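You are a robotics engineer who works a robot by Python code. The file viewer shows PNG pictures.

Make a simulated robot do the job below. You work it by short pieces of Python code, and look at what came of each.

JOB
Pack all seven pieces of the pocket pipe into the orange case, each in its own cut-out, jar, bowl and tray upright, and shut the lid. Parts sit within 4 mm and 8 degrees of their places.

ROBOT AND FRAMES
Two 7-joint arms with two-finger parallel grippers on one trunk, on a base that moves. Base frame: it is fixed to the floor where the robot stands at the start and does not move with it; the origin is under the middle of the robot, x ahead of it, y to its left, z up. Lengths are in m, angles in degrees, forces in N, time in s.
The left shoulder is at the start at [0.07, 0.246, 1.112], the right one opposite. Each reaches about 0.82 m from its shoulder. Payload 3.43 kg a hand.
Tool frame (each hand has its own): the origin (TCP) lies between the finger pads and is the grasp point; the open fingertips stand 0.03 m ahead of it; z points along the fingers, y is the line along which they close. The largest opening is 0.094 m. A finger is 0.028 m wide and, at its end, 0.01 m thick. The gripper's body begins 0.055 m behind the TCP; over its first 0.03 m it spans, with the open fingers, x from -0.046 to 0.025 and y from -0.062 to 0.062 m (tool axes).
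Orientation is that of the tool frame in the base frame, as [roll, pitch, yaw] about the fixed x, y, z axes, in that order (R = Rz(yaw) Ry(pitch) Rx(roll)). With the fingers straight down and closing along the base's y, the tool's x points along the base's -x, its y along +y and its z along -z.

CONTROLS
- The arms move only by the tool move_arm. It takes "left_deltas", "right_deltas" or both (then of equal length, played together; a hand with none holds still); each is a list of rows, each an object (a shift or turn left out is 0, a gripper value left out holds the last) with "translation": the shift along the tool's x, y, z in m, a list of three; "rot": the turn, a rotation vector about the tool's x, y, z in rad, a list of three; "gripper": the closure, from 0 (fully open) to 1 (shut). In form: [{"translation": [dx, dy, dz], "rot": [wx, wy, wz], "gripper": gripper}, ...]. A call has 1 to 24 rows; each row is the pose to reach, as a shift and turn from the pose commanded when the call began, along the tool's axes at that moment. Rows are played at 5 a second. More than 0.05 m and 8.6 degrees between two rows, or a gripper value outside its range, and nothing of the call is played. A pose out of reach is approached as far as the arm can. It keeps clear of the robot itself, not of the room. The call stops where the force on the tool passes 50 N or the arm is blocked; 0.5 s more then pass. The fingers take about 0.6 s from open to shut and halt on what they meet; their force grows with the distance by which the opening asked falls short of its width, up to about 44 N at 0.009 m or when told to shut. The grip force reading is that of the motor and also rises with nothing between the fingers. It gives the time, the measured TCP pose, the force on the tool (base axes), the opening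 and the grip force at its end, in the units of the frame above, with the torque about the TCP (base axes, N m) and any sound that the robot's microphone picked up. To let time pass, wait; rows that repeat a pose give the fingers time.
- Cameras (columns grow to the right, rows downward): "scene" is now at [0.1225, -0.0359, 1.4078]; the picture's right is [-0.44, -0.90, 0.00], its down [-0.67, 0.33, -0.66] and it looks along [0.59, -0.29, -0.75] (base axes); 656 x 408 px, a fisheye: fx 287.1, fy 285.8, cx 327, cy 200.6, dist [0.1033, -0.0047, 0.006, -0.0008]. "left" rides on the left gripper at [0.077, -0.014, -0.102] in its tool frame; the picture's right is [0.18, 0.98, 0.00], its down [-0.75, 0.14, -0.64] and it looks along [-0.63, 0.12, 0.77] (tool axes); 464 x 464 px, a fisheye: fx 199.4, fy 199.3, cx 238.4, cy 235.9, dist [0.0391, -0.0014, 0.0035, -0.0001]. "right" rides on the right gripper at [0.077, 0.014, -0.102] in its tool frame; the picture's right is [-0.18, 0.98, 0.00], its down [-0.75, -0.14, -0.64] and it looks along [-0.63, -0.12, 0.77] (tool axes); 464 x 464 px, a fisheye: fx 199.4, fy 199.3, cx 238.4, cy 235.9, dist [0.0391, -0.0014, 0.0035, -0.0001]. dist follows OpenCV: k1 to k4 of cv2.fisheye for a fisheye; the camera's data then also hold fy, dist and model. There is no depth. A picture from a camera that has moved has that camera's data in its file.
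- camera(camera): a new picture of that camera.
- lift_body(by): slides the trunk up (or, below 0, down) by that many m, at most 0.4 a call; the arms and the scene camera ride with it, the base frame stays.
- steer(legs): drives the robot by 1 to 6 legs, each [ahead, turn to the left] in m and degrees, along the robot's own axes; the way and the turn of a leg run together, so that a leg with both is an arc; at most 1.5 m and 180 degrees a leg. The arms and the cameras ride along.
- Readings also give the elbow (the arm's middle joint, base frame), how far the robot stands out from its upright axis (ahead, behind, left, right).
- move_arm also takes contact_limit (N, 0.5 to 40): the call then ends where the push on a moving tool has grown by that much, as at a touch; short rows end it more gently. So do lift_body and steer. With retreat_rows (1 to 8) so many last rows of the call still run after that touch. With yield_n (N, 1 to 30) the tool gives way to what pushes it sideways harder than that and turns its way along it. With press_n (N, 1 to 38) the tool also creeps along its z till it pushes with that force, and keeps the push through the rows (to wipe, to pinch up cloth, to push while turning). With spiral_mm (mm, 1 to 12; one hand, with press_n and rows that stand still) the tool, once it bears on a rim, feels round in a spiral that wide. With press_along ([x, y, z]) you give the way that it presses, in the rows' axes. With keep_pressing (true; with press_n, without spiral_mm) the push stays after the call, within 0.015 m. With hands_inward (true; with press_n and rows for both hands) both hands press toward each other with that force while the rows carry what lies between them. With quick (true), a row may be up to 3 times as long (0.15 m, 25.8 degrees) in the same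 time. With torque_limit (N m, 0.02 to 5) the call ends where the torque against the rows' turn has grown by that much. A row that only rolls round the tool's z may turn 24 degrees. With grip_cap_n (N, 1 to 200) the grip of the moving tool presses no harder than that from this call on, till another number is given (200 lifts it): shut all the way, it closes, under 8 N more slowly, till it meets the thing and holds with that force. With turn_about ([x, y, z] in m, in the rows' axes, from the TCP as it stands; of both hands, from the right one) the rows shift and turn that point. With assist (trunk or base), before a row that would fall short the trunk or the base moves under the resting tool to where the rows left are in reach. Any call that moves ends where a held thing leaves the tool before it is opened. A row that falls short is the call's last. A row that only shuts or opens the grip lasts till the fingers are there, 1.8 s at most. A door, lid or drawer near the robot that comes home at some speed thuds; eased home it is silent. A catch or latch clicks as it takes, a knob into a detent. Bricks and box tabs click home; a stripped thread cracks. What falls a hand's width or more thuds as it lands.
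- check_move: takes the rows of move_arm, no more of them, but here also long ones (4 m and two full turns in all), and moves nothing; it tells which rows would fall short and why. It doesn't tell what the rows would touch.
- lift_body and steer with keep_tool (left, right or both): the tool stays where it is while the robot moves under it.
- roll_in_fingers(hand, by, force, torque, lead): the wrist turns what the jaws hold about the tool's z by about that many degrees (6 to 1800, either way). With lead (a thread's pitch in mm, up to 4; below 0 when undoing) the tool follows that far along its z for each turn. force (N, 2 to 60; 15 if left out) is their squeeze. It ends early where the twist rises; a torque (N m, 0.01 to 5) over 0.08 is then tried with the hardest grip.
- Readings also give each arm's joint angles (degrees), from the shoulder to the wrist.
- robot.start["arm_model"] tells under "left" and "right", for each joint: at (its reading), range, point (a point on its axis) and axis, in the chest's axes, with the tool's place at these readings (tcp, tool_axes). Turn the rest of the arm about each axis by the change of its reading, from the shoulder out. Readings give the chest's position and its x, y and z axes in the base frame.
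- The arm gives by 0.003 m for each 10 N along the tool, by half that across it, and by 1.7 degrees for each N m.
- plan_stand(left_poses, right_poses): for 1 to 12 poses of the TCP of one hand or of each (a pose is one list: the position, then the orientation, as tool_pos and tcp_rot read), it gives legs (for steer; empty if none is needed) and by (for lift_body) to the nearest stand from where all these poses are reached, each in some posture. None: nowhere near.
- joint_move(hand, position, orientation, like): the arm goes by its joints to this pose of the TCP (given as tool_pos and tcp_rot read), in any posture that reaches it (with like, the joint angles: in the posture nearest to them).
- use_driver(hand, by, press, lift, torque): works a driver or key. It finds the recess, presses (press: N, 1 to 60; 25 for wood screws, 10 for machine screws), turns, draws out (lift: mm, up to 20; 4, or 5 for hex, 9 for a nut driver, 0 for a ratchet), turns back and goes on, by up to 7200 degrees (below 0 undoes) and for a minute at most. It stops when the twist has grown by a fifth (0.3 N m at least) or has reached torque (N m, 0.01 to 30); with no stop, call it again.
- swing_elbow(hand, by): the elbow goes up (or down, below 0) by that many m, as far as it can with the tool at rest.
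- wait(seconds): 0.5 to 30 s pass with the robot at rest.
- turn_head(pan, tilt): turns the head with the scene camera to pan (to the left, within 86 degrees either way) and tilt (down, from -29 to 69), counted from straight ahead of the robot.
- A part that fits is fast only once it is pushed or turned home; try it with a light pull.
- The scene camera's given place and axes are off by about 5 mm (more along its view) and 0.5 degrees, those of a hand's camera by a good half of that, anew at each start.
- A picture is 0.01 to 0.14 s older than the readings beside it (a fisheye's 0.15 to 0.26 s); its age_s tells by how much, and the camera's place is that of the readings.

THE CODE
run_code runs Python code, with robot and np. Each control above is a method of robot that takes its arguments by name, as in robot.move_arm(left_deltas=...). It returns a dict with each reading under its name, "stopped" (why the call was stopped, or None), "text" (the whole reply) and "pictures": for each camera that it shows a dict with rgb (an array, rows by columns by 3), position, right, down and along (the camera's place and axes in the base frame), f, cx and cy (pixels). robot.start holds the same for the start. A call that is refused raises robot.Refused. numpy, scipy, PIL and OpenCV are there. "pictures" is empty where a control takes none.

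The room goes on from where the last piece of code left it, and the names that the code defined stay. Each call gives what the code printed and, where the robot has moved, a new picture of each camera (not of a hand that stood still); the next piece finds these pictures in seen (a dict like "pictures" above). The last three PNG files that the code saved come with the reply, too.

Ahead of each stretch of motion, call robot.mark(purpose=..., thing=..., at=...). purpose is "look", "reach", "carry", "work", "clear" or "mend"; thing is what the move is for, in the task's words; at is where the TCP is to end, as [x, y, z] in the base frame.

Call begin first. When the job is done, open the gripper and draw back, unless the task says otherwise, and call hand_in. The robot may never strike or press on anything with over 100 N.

Request:
begin()

```text
The code runs in /workdir/runs/start0.
time: 0.0
left_tool_pos: [0.5411, -0.0048, 1.1219]
left_tcp_rot: [180.0, 0.0, 180.0]
left_force: [0.1, 0.4, -0.3]
left_torque: [-0.01, -0.02, -0.05]
left_width: 0.0943
left_grasp_force: 0.1
left_joint angles: [143.2, -10.4, 32.9, 60.4, 19.0, -100.3, 64.8]
left_elbow: [0.2591, 0.1788, 1.3225]
right_tool_pos: [0.4152, -0.3759, 1.071]
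right_tcp_rot: [-179.9, 0.0, -179.9]
right_force: [0.8, 0.0, -0.7]
right_torque: [-0.03, 0.01, -0.02]
right_width: 0.0936
right_grasp_force: 0.0
right_joint angles: [169.6, -7.8, -26.6, 112.4, 33.5, -73.3, -11.1]
right_elbow: [0.1473, -0.2171, 1.3915]
trunk travel left (down, up): [-0.692, 0.148]
robot x, y, heading: [0.0015, 0.0028, 0.0]
stands out: [0.599, 0.272, 0.309, 0.438]
chest position: [0.0007, -0.0001, 1.1114]
chest axes: [[1.0, 0.0, -0.0001], [0.0, 1.0, 0.0001], [0.0001, -0.0001, 1.0]]
head pan, tilt: [-26.3, 48.6]
at 0 s; pictures: scene, right, left
```

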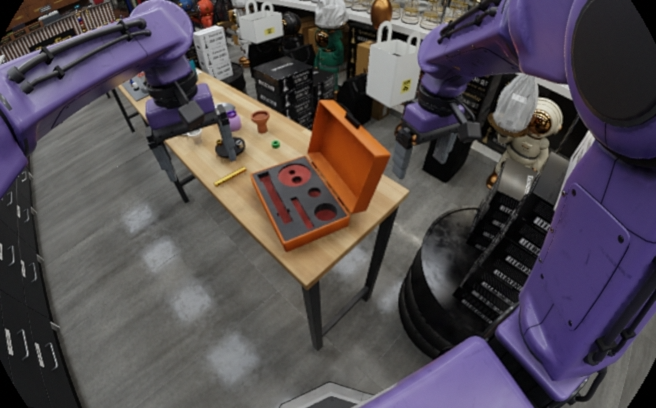

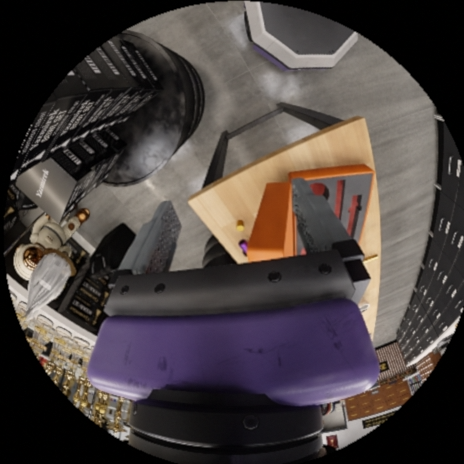

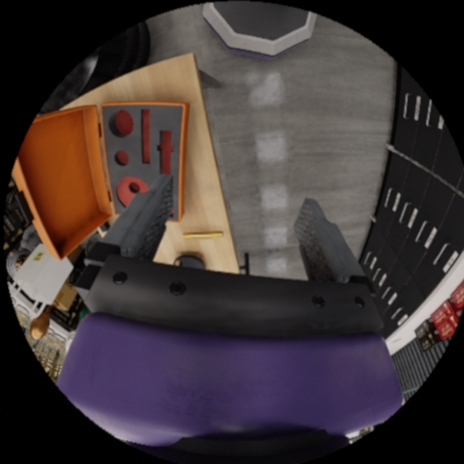

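```python
import cv2, numpy as np
from PIL import Image
from scipy.spatial.transform import Rotation as Rot
S=robot.start
print(S.keys())
for k,p in S['pictures'].items():
    print(k,{a:(b if a!='rgb' else b.shape) for a,b in p.items()})
print(S['arm_model'])
def crop(p,box,name,s=4):
    im=Image.fromarray(p['rgb']).crop(box)
    im=im.resize((im.width*s,im.height*s),Image.LANCZOS); im.save(name)
crop(S['pictures']['scene'],(110,60,420,300),'a.png',4)
crop(S['pictures']['right'],(170,100,400,340),'b.png',4)
crop(S['pictures']['left'],(0,50,260,300),'c.png',4)
```

```text
dict_keys(['stopped', 'text', 'time', 'left_tool_pos', 'left_tcp_rot', 'left_force', 'left_torque', 'left_width', 'left_grasp_force', 'left_joint angles', 'left_elbow', 'right_tool_pos', 'right_tcp_rot', 'right_force', 'right_torque', 'right_width', 'right_grasp_force', 'right_joint angles', 'right_elbow', 'trunk travel left (down, up)', 'robot x, y, heading', 'stands out', 'chest position', 'chest axes', 'head pan, tilt', 'pictures', 'arm_model'])
scene {'position': array([ 0.1225, -0.0359,  1.4078]), 'right': array([-0.4434, -0.8963,  0.    ]), 'down': array([-0.6726,  0.3328, -0.661 ]), 'along': array([ 0.5925, -0.2931, -0.7504]), 'f': 287.1, 'cx': 327.0, 'cy': 200.6, 'fy': 285.8, 'dist': array([ 0.1033, -0.0047,  0.006 , -0.0008]), 'model': 'fisheye', 'age_s': 0.176, 'rgb': (408, 656, 3)}
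right {'position': array([ 0.3391, -0.363 ,  1.172 ]), 'right': array([ 0.1849,  0.9827, -0.0011]), 'down': array([ 0.7536, -0.141 ,  0.642 ]), 'along': array([ 0.6307, -0.1196, -0.7667]), 'f': 199.4, 'cx': 238.4, 'cy': 235.9, 'fy': 199.3, 'dist': array([ 0.0391, -0.0014,  0.0035, -0.0001]), 'model': 'fisheye', 'age_s': 0.198, 'rgb': (464, 464, 3)}
left {'position': array([ 0.4639, -0.017 ,  1.2225]), 'right': array([-1.836e-01,  9.830e-01,  4.000e-04]), 'down': array([0.7534, 0.1405, 0.6424]), 'along': array([ 0.6314,  0.1183, -0.7664]), 'f': 199.4, 'cx': 238.4, 'cy': 235.9, 'fy': 199.3, 'dist': array([ 0.0391, -0.0014,  0.0035, -0.0001]), 'model': 'fisheye', 'age_s': 0.237, 'rgb': (464, 464, 3)}
{'left': {'at': [143.16, -10.36, 32.91, 60.39, 19.01, -100.25, 64.78], 'range': [[-66.0, 170.0], [-23.0, 147.0], [-147.0, 147.0], [2.0, 144.0], [-164.0, 164.0], [-164.0, 164.0], [-172.0, 172.0]], 'point': [[0.0699, 0.1772, 0.0001], [0.0699, 0.2464, 0.0], [0.1211, 0.2308, 0.0684], [0.2588, 0.1785, 0.2108], [0.3533, 0.1225, 0.2271], [0.5408, -0.0034, 0.2007], [0.5408, -0.0034, 0.1457]], 'axis': [[0.0, -1.0, 0.0001], [-0.8004, 0.0001, 0.5995], [-0.5897, 0.1797, -0.7874], [0.5254, 0.8258, -0.205], [-0.8246, 0.5536, 0.1164], [-0.7835, -0.3688, 0.5002], [-0.0002, 0.0003, 1.0]], 'slides': [False, False, False, False, False, False, False], 'tcp': [0.5409, -0.0035, 0.0107], 'tool_axes': [[-1.0, 0.0, -0.0002], [0.0, 1.0, -0.0003], [0.0002, -0.0003, -1.0]]}, 'right': {'at': [169.6, -7.81, -26.62, 112.39, 33.52, -73.32, -11.07], 'range': [[-66.0, 170.0], [-23.0, 147.0], [-147.0, 147.0], [2.0, 144.0], [-164.0, 164.0], [-164.0, 164.0], [-172.0, 172.0]], 'point': [[0.0699, -0.1769, 0.0001], [0.0699, -0.2462, 0.0001], [0.0854, -0.2343, 0.0847], [0.148, -0.2199, 0.2792], [0.2438, -0.2707, 0.2551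], [0.4155, -0.3758, 0.1494], [0.4156, -0.3758, 0.0944]], 'axis': [[0.0, -1.0, 0.0001], [0.9836, 0.0, -0.1804], [0.1787, 0.1361, 0.9744], [0.4188, 0.8857, -0.2005], [0.7552, -0.4623, -0.4648], [-0.1658, -0.8499, -0.5001], [0.0008, -0.0002, -1.0]], 'slides': [False, False, False, False, False, False, False], 'tcp': [0.4157, -0.3759, -0.0406], 'tool_axes': [[-1.0, -0.0002, -0.0008], [-0.0002, 1.0, -0.0002], [0.0008, -0.0002, -1.0]]}}
at 0 s; pictures: a.png, b.png, c.png
```

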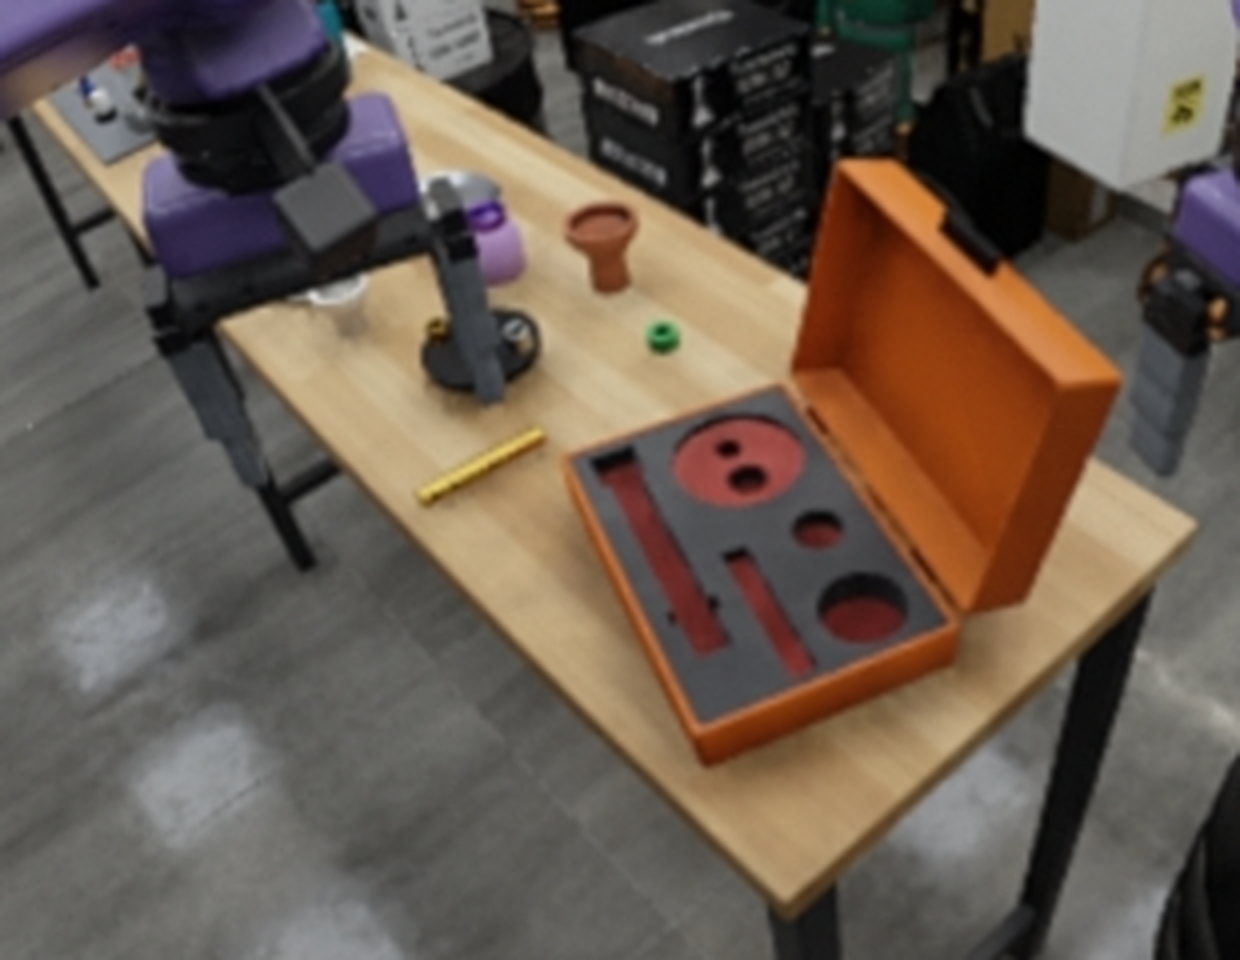

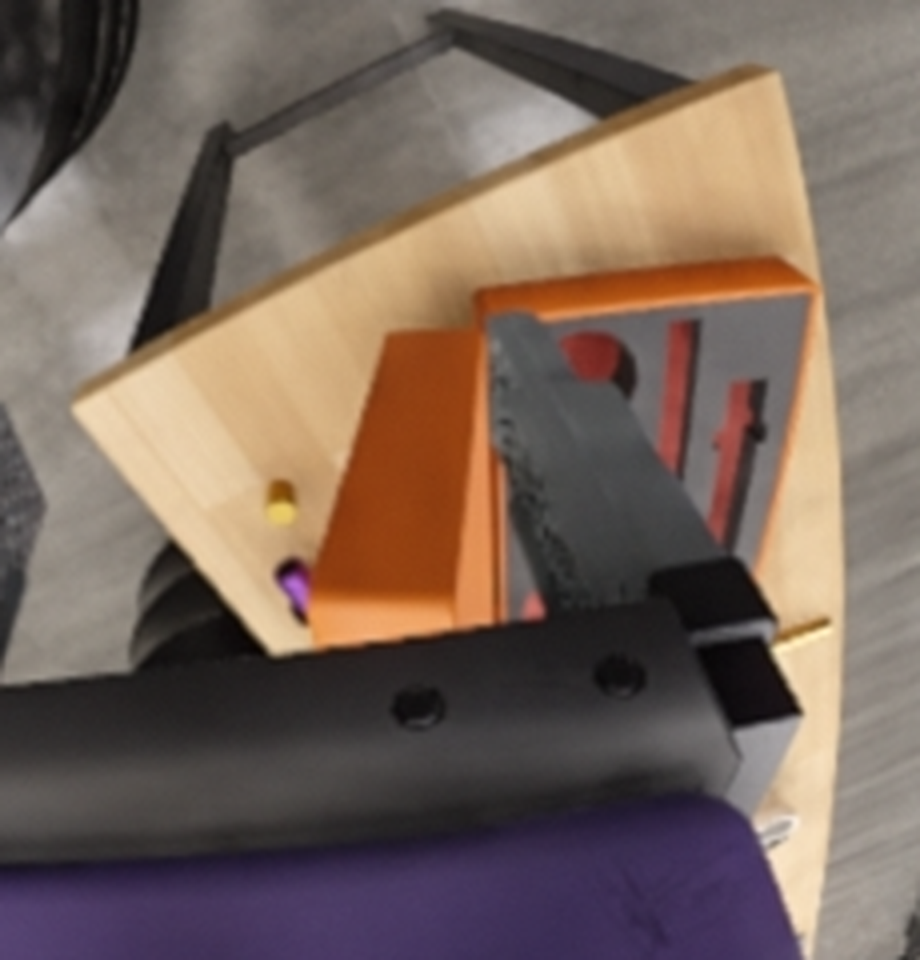

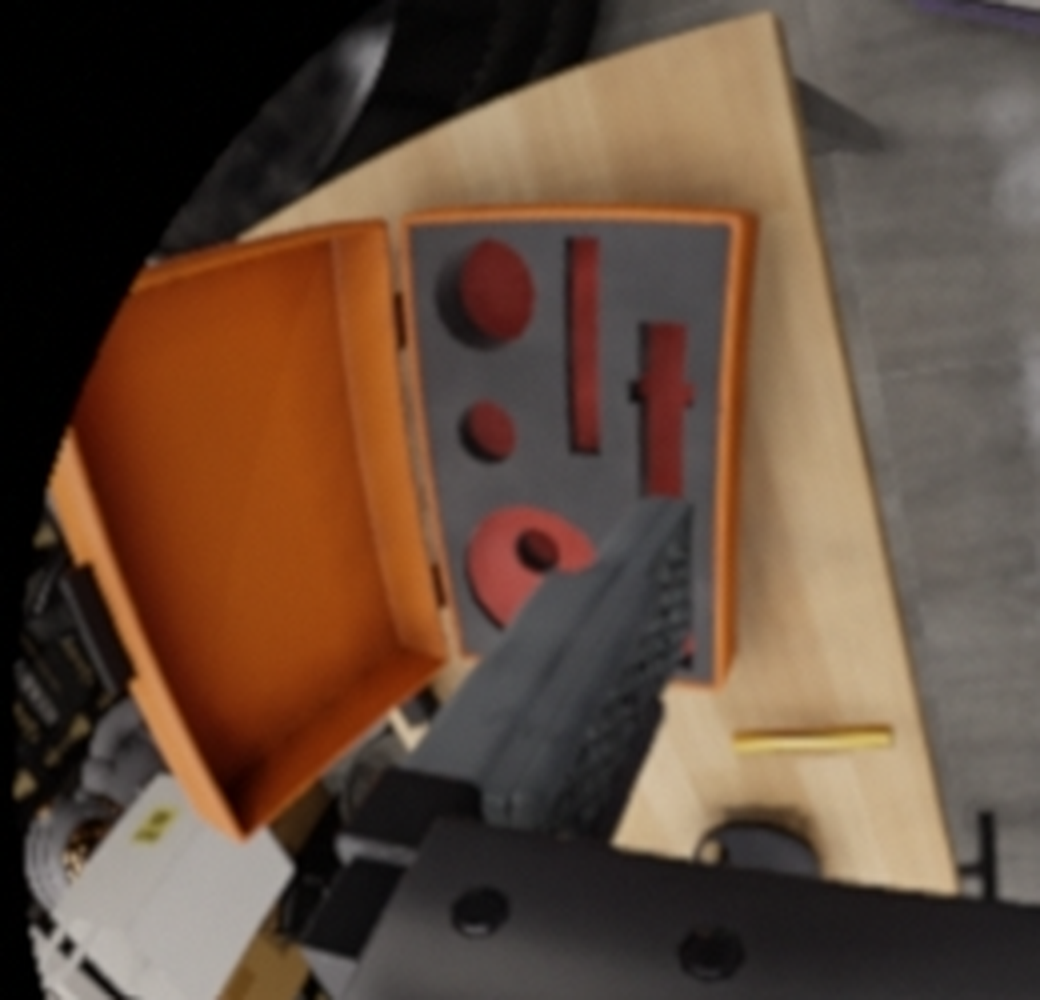

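```python
def ray(p,u,v):
    x=(u-p['cx'])/p['f']; y=(v-p['cy'])/p['fy']
    td=np.hypot(x,y); k=p['dist']; th=td
    for _ in range(30):
        f=th*(1+k[0]*th**2+k[1]*th**4+k[2]*th**6+k[3]*th**8)-td
        df=1+3*k[0]*th**2+5*k[1]*th**4+7*k[2]*th**6+9*k[3]*th**8
        th-=f/df
    s=np.sin(th)/max(td,1e-9)
    d=x*s*p['right']+y*s*p['down']+np.cos(th)*p['along']
    return d/np.linalg.norm(d)
def proj(p,X):
    X=np.asarray(X,float); d=X-p['position']
    x=d@p['right']; y=d@p['down']; z=d@p['along']
    r=np.hypot(x,y); th=np.arctan2(r,z); k=p['dist']
    td=th*(1+k[0]*th**2+k[1]*th**4+k[2]*th**6+k[3]*th**8)
    s=td/np.maximum(r,1e-9)
    return np.stack([p['cx']+p['f']*x*s,p['cy']+p['fy']*y*s],-1)
def onz(p,u,v,z):
    d=ray(p,u,v); t=(z-p['position'][2])/d[2]; return p['position']+t*d
def tri(obs):
    A=np.zeros((3,3)); b=np.zeros(3)
    for p,u,v in obs:
        d=ray(p,u,v); M=np.eye(3)-np.outer(d,d); A+=M; b+=M@p['position']
    X=np.linalg.solve(A,b)
    return X,[np.round(proj(p,X)-[u,v],1) for p,u,v in obs]
def uc(box,s,x,y): return (box[0]+(x+0.5)/s-0.5, box[1]+(y+0.5)/s-0.5)
np.set_printoptions(precision=4,suppress=True,linewidth=150)
P0=S['pictures']; sc,ri,le=P0['scene'],P0['right'],P0['left']
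A=lambda x,y:(sc,)+uc((110,60),4,x,y)
B=lambda x,y:(ri,)+uc((170,100),4,x,y)
C=lambda x,y:(le,)+uc((0,50),4,x,y)
print('table near corner',tri([A(789,903),B(778,72),C(772,14)]))
print('table right corner',tri([A(1195,522),B(73,408)]))
print('case front near top',tri([A(699,735),B(818,285),C(745,215)]))
print('case hinge near top',tri([A(958,622),B(478,312),C(405,218)]))
print('tube end',tri([A(420,498),B(830,625),C(890,737)]))
print('tube end2',tri([A(543,435),C(735,742)]))
print('lid corner far', tri([A(838,160),C(243,838)]))
print('lid corner near', tri([A(1058,385),B(455,598)]), tri([A(1120,378),B(312,598)]))
def ortho(p,x0,x1,y0,y1,z,res=0.001):
    xs=np.arange(x1,x0,-res); ys=np.arange(y1,y0,-res)
    X,Y=np.meshgrid(xs,ys,indexing='ij')
    uv=proj(p,np.stack([X,Y,np.full_like(X,z)],-1)).astype(np.float32)
    return cv2.remap(p['rgb'],uv[...,0],uv[...,1],cv2.INTER_CUBIC)
```

```text
table near corner (array([ 0.3967, -0.1199,  0.7875]), [array([ 0.2, -0.1]), array([ 0.9, -2.1]), array([-0.9,  2.1])])
table right corner (array([ 0.5335, -0.5126,  0.7953]), [array([0.5, 0.4]), array([0.5, 0.7])])
case front near top (array([ 0.499 , -0.1107,  0.8295]), [array([0.8, 0.6]), array([ 1.3, -1.5]), array([-1.1,  2.6])])
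case hinge near top (array([ 0.5016, -0.293 ,  0.8297]), [array([2.2, 1.6]), array([2.3, 1.1]), array([-0.3,  1.8])])
tube end (array([0.8217, 0.0057, 0.7915]), [array([1.2, 0.8]), array([0.2, 0.7]), array([0.8, 0.5])])
tube end2 (array([ 0.8159, -0.0986,  0.8235]), [array([ 0.3, -0.3]), array([ 0.5, -0.2])])
lid corner far (array([ 0.7565, -0.3263,  1.0239]), [array([0.1, 1.1]), array([-0.6,  1.4])])
lid corner near (array([ 0.5066, -0.341 ,  1.0078]), [array([0.3, 1. ]), array([0.2, 2. ])]) (array([ 0.5053, -0.383 ,  0.9999]), [array([0.2, 0.7]), array([0.2, 1.4])])
at 0 s; pictures: none, as the robot has not moved
```

```python
def grid(im,x0,x1,y0,y1,res,step=0.1):
    im=im.copy()
    for x in np.arange(np.ceil(x0/step)*step,x1,step):
        r=int(round((x1-x)/res)); cv2.line(im,(0,r),(im.shape[1],r),(0,255,255),1); cv2.putText(im,'%.2f'%x,(2,r-2),0,0.45,(0,255,255),1)
    for y in np.arange(np.ceil(y0/step)*step,y1,step):
        c=int(round((y1-y)/res)); cv2.line(im,(c,0),(c,im.shape[0]),(0,255,255),1); cv2.putText(im,'%.2f'%y,(c+2,12),0,0.45,(0,255,255),1)
    return im
a=(0.3,2.0,-0.6,0.6)
Image.fromarray(grid(ortho(sc,*a,0.79,0.0016),*a,0.0016,0.2)).save('a.png')
a=(-0.5,3.0,-1.5,2.0)
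Image.fromarray(grid(ortho(sc,*a,0.0,0.0035),*a,0.0035,0.5)).save('b.png')
Image.fromarray(grid(ortho(le,*a,0.0,0.0035),*a,0.0035,0.5)).save('c.png')
```

```text
at 0 s; pictures: a.png, b.png, c.png
```

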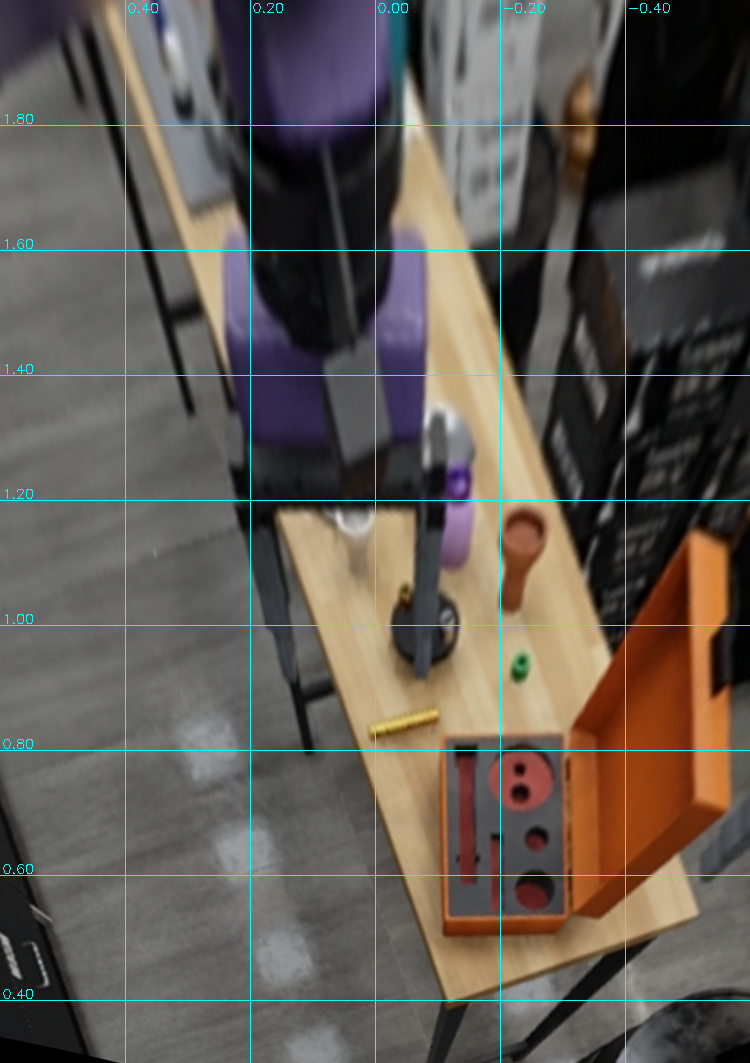

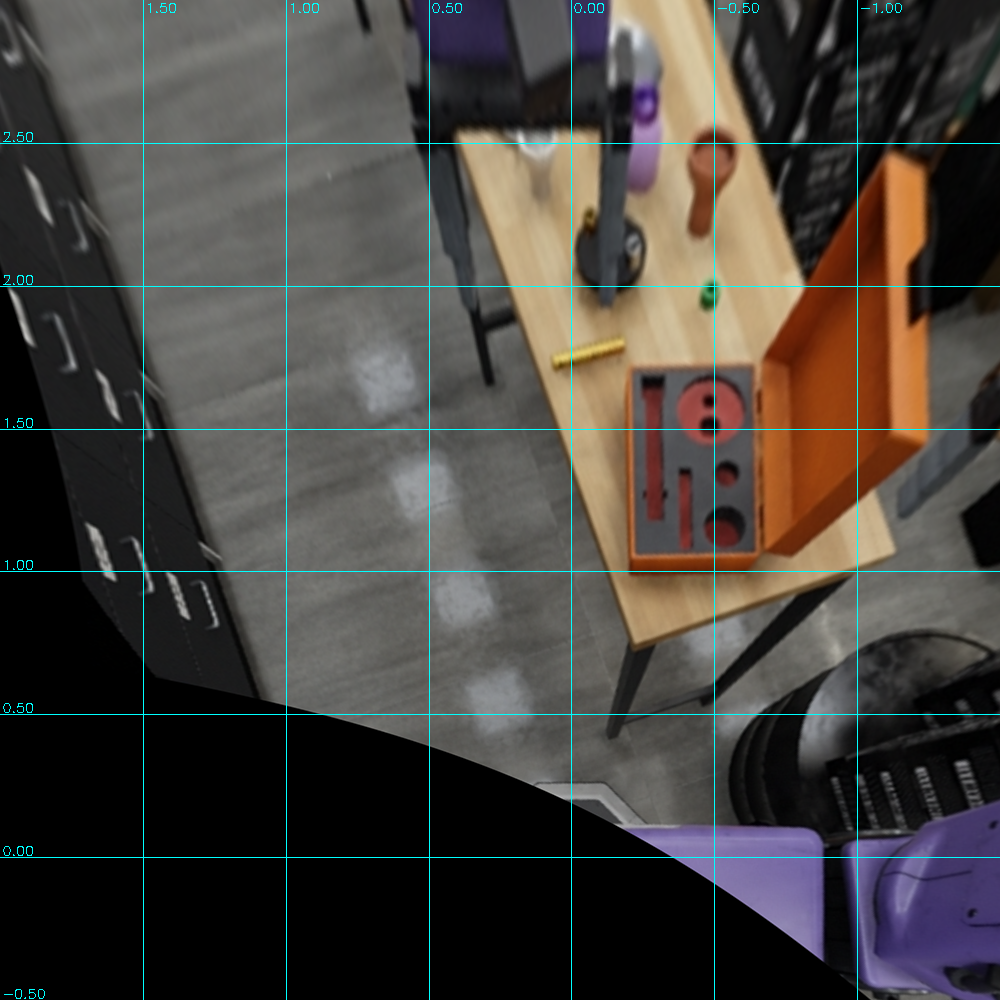

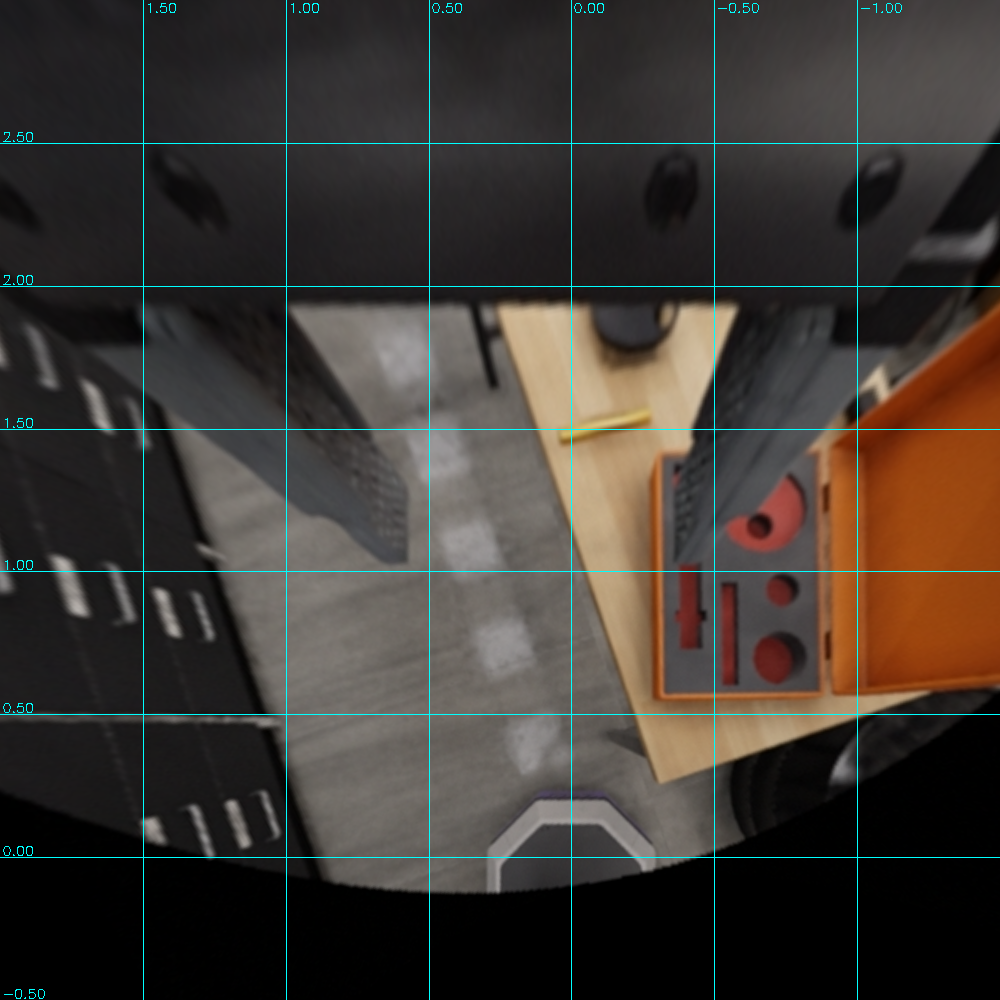

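```python
crop(sc,(170,85,300,195),'a.png',9)
crop(ri,(215,200,275,275),'b.png',10)
for n,o,z in [('yellow',B(282,500),0.8),('purple',B(295,585),0.8),('white',A(340,295),0.83),('whiteR',B(780,830),0.83),('silver',A(465,195),0.81),('jar',A(495,270),0.79),('bowl',A(610,283),0.79),('green',A(662,340),0.795),('disc',A(480,350),0.80)]:
    X=onz(*o,z); print(n,X,'s,n',X[:2]@[0.946,0.326],X[:2]@[-0.326,0.946])
print(tri([A(340,292),B(778,830)]))
AM=S['arm_model']
def fk(h,q):
    m=AM[h]; T=np.eye(4); pts=[]
    for i in range(7):
        a=np.array(m['axis'][i]); p=np.array(m['point'][i])
        pts.append((T[:3,:3]@p+T[:3,3],T[:3,:3]@a))
        R=Rot.from_rotvec(a/np.linalg.norm(a)*np.radians(q[i]-m['at'][i])).as_matrix()
        Ti=np.eye(4); Ti[:3,:3]=R; Ti[:3,3]=p-R@p; T=T@Ti
    return T[:3,:3]@np.array(m['tcp'])+T[:3,3], T[:3,:3]@np.array(m['tool_axes']).T, pts
for h in ('left','right'):
    P=np.array(AM[h]['point']); print(np.linalg.norm(P[3]-P[1]),np.linalg.norm(P[5]-P[3]),np.linalg.norm(P[5]-AM[h]['tcp']))
```

```text
yellow [ 0.6122 -0.4108  0.8   ] s,n 0.44526148622987716 -0.5881672493976142
purple [ 0.68   -0.4147  0.8   ] s,n 0.5080417844999813 -0.6139885350868126
white [1.0905 0.0276 0.83  ] s,n 1.0405842007480937 -0.3294254449185223
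whiteR [1.0926 0.0242 0.83  ] s,n 1.041483760374968 -0.3333350109728093
silver [ 1.2457 -0.1191  0.81  ] s,n 1.1395824459692088 -0.5187780869483279
jar [ 1.1173 -0.1197  0.79  ] s,n 1.017932647726674 -0.47744136391155856
bowl [ 1.038  -0.2149  0.79  ] s,n 0.911927585755362 -0.5417268150899913
green [ 0.9226 -0.2287  0.795 ] s,n 0.7981831668883195 -0.5171411508320323
disc [ 0.9808 -0.0776  0.8   ] s,n 0.9025210777841512 -0.3931089328309959
(array([1.104 , 0.0276, 0.8247]), [array([0. , 0.1]), array([-0. ,  0.1])])
0.29108462686991904 0.3357284914927537 0.19000005263157166
0.2910122162384253 0.33572175979522084 0.1900001315789018
at 0 s; pictures: a.png, b.png
```

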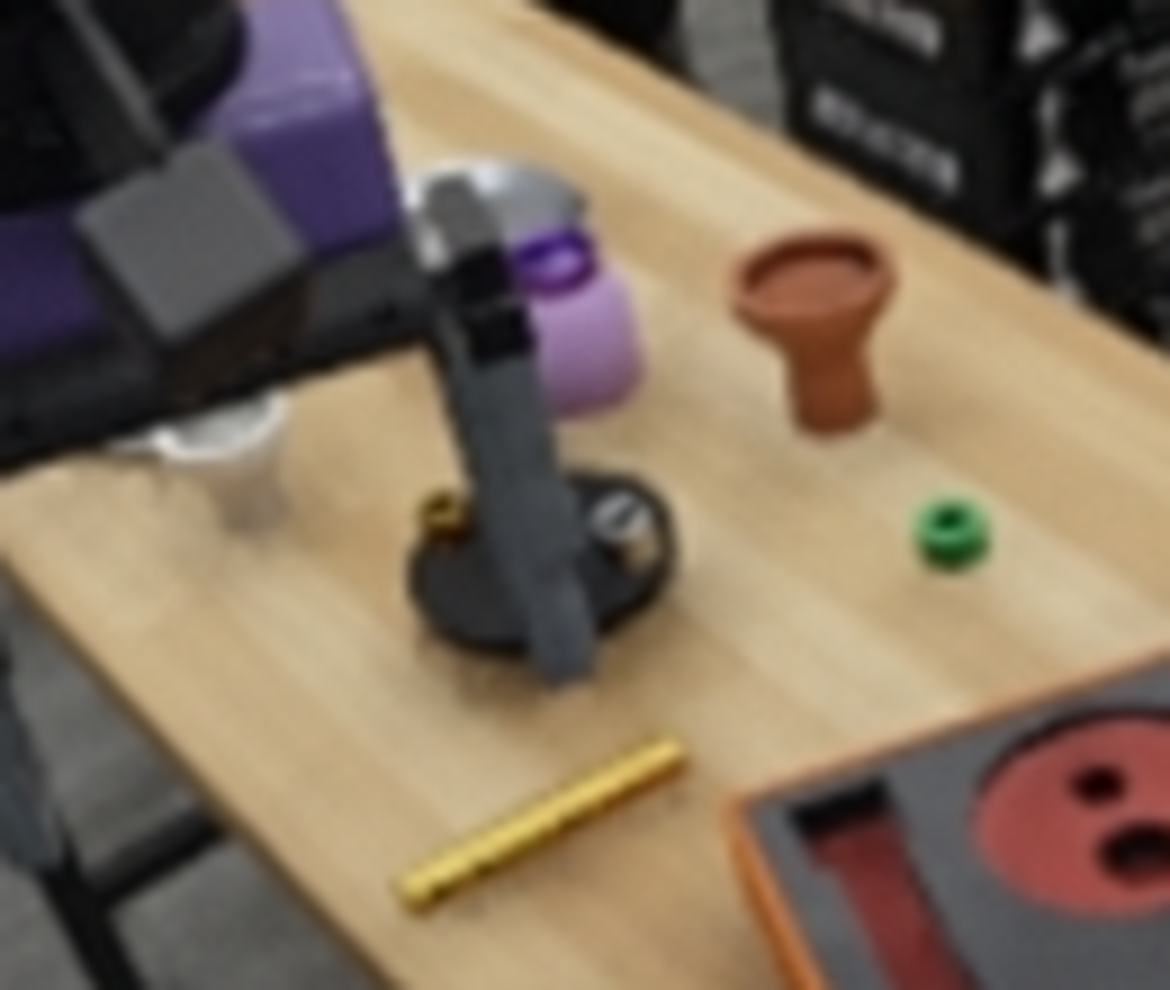

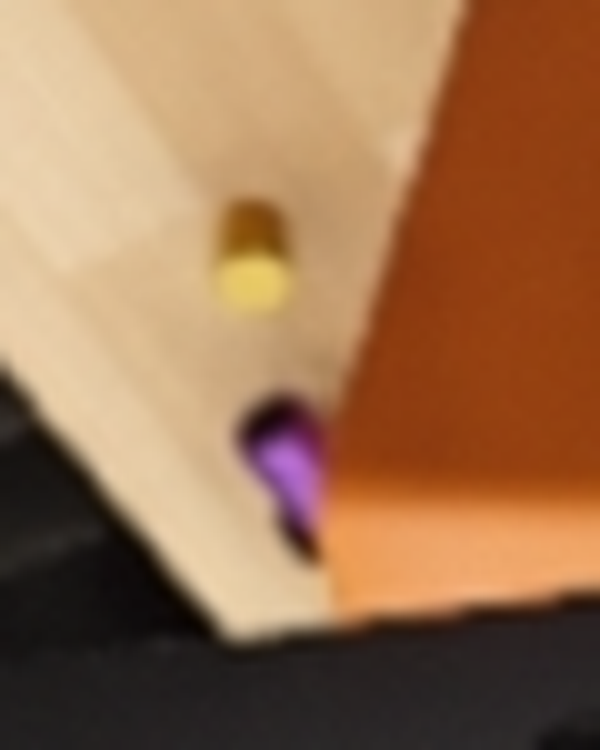

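```python
a=(0.46,0.86,-0.34,0.03)
def G(p,a,z,res,step): return grid(ortho(p,*a,z,res),*a,res,step)
Image.fromarray(np.hstack([G(le,a,0.829,0.0005,0.05),G(sc,a,0.829,0.0005,0.05)])).save('a.png')
a=(0.40,0.9,-0.56,-0.05)
Image.fromarray(G(ri,a,0.80,0.0006,0.05)).save('b.png')
crop(le,(70,195,150,275),'c.png',10)
```

```text
at 0 s; pictures: a.png, b.png, c.png
```

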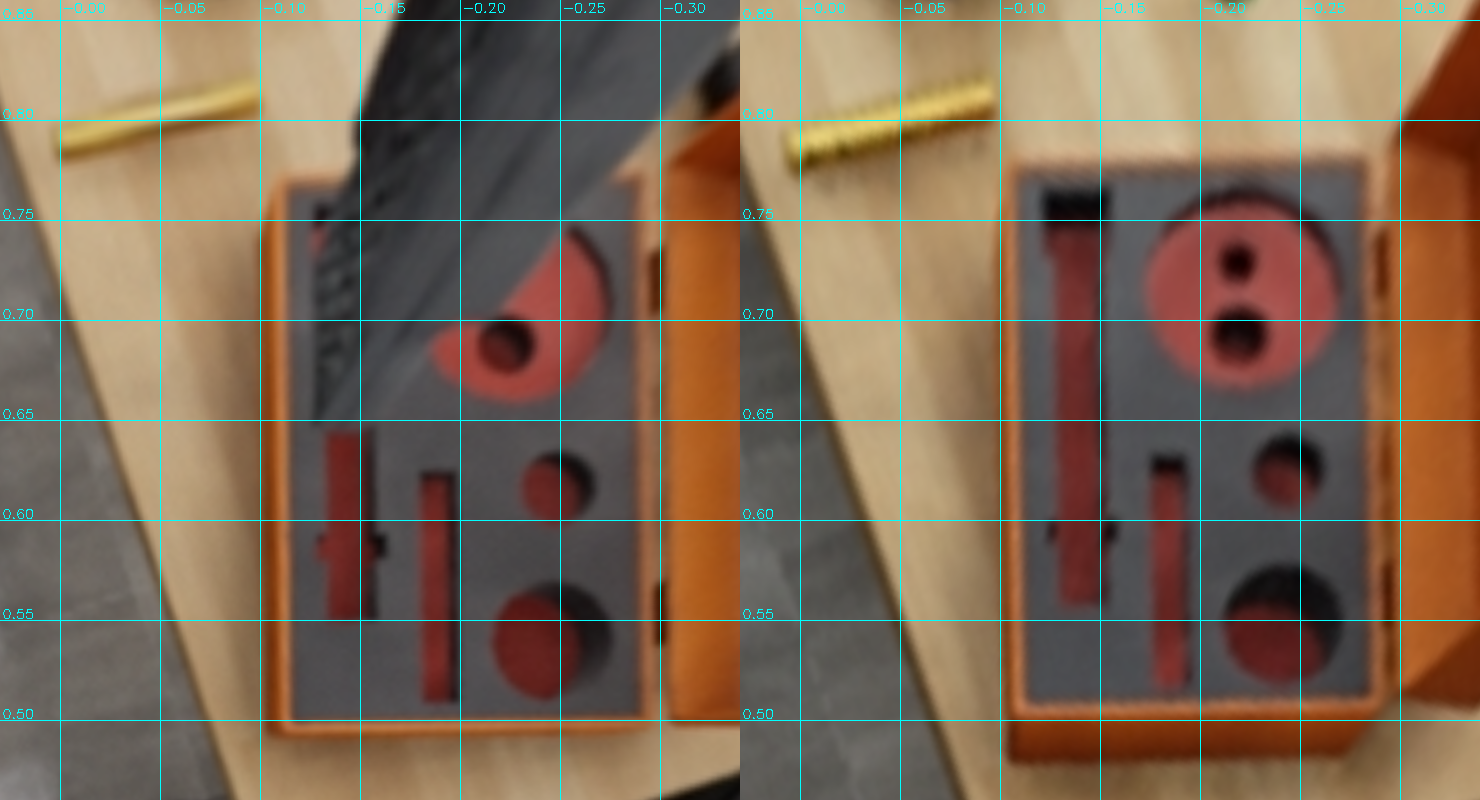

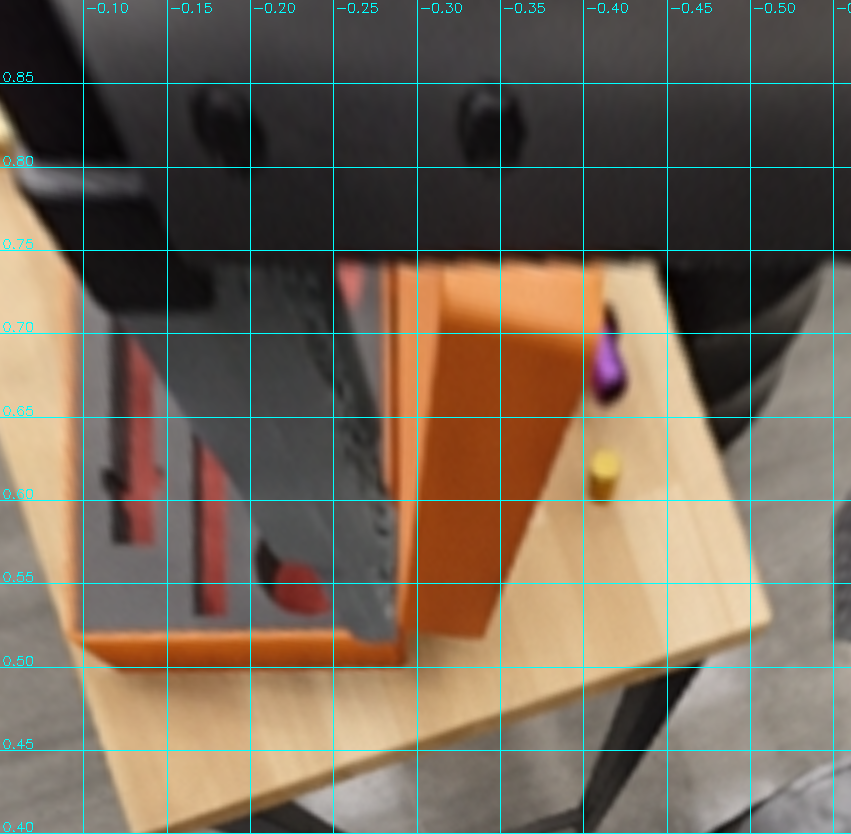

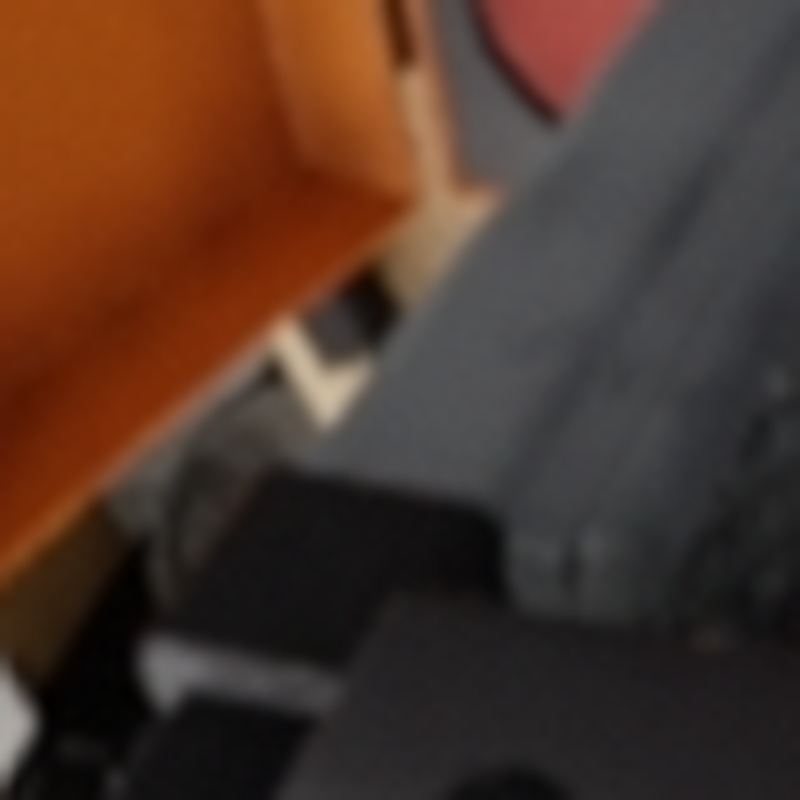

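```python
def Rof(rpy): return Rot.from_euler('xyz',rpy,degrees=True).as_matrix()
def pose(r,h): return np.array(r[h+'_tool_pos']),Rof(r[h+'_tcp_rot'])
def show(p,box,name,s=4,lines=(),pts=(),gamma=1.0,ticks=True):
    rgb=p['rgb']
    if gamma!=1: rgb=(255*(rgb/255.)**gamma)
    rgb=np.clip(rgb,0,255).astype(np.uint8)
    im=Image.fromarray(rgb).crop(box); im=np.array(im.resize((im.width*s,im.height*s),Image.BICUBIC))
    T=lambda uv:((uv-np.array(box[:2])+0.5)*s-0.5)
    for L in lines:
        uv=T(proj(p,np.array(L))); cv2.polylines(im,[np.round(uv*16).astype(np.int32)],False,(0,255,255),1,cv2.LINE_AA,4)
    for X in pts:
        uv=T(proj(p,np.array(X))); cv2.drawMarker(im,tuple(int(round(a)) for a in uv),(0,255,0),0,9,1)
    if ticks:
        st=10 if s>=5 else 20
        for u in range((box[0]//st+1)*st,box[2],st):
            x=int((u-box[0]+0.5)*s); cv2.line(im,(x,0),(x,6),(255,255,255),1); cv2.putText(im,str(u),(x-12,18),0,0.38,(255,255,255),1)
        for v in range((box[1]//st+1)*st,box[3],st):
            y=int((v-box[1]+0.5)*s); cv2.line(im,(0,y),(6,y),(255,255,255),1); cv2.putText(im,str(v),(8,y+4),0,0.38,(255,255,255),1)
    if name: Image.fromarray(im).save(name)
    return im
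def seg(*P,n=12):
    P=np.array(P,float); return np.vstack([np.linspace(P[i],P[i+1],n) for i in range(len(P)-1)])
def fingers(t,R,w):
    L=[]
    for s in (-1,1):
        y=s*w/2
        L.append(seg([-.014,y,-.055],[-.014,y,.03],[.014,y,.03],[.014,y,-.055])@R.T+t)
    return L
def body(t,R):
    return [seg([-.046,-.062,z],[.025,-.062,z],[.025,.062,z],[-.046,.062,z],[-.046,-.062,z])@R.T+t for z in(-.055,-.085)]
def circ(c,r,ax=(0,0,1),n=48):
    ax=np.array(ax,float); ax/=np.linalg.norm(ax); a=np.cross(ax,[0.3,0.9,0.1]); a/=np.linalg.norm(a); b=np.cross(ax,a)
    t=np.linspace(0,2*np.pi,n)[:,None]; return np.array(c)+r*(np.cos(t)*a+np.sin(t)*b)
tr,Rr=pose(S,'right'); tl,Rl=pose(S,'left')
show(ri,(90,160,390,320),'a.png',4,fingers(tr,Rr,0.094),gamma=0.7)
show(sc,(370,0,580,200),'b.png',5,fingers(tr,Rr,0.094)+body(tr,Rr)+[circ(tr+[0,0,.135],.045),circ(tr+[0,0,.19],.05)],pts=[tr+[0,0,.19],ri['position']],gamma=0.7)
show(sc,(0,0,260,180),'c.png',5,fingers(tl,Rl,0.094)+body(tl,Rl)+[circ(tl+[0,0,.135],.045),circ(tl+[0,0,.19],.05)],pts=[tl+[0,0,.19],le['position']],gamma=0.7)
```

```text
at 0 s; pictures: a.png, b.png, c.png
```

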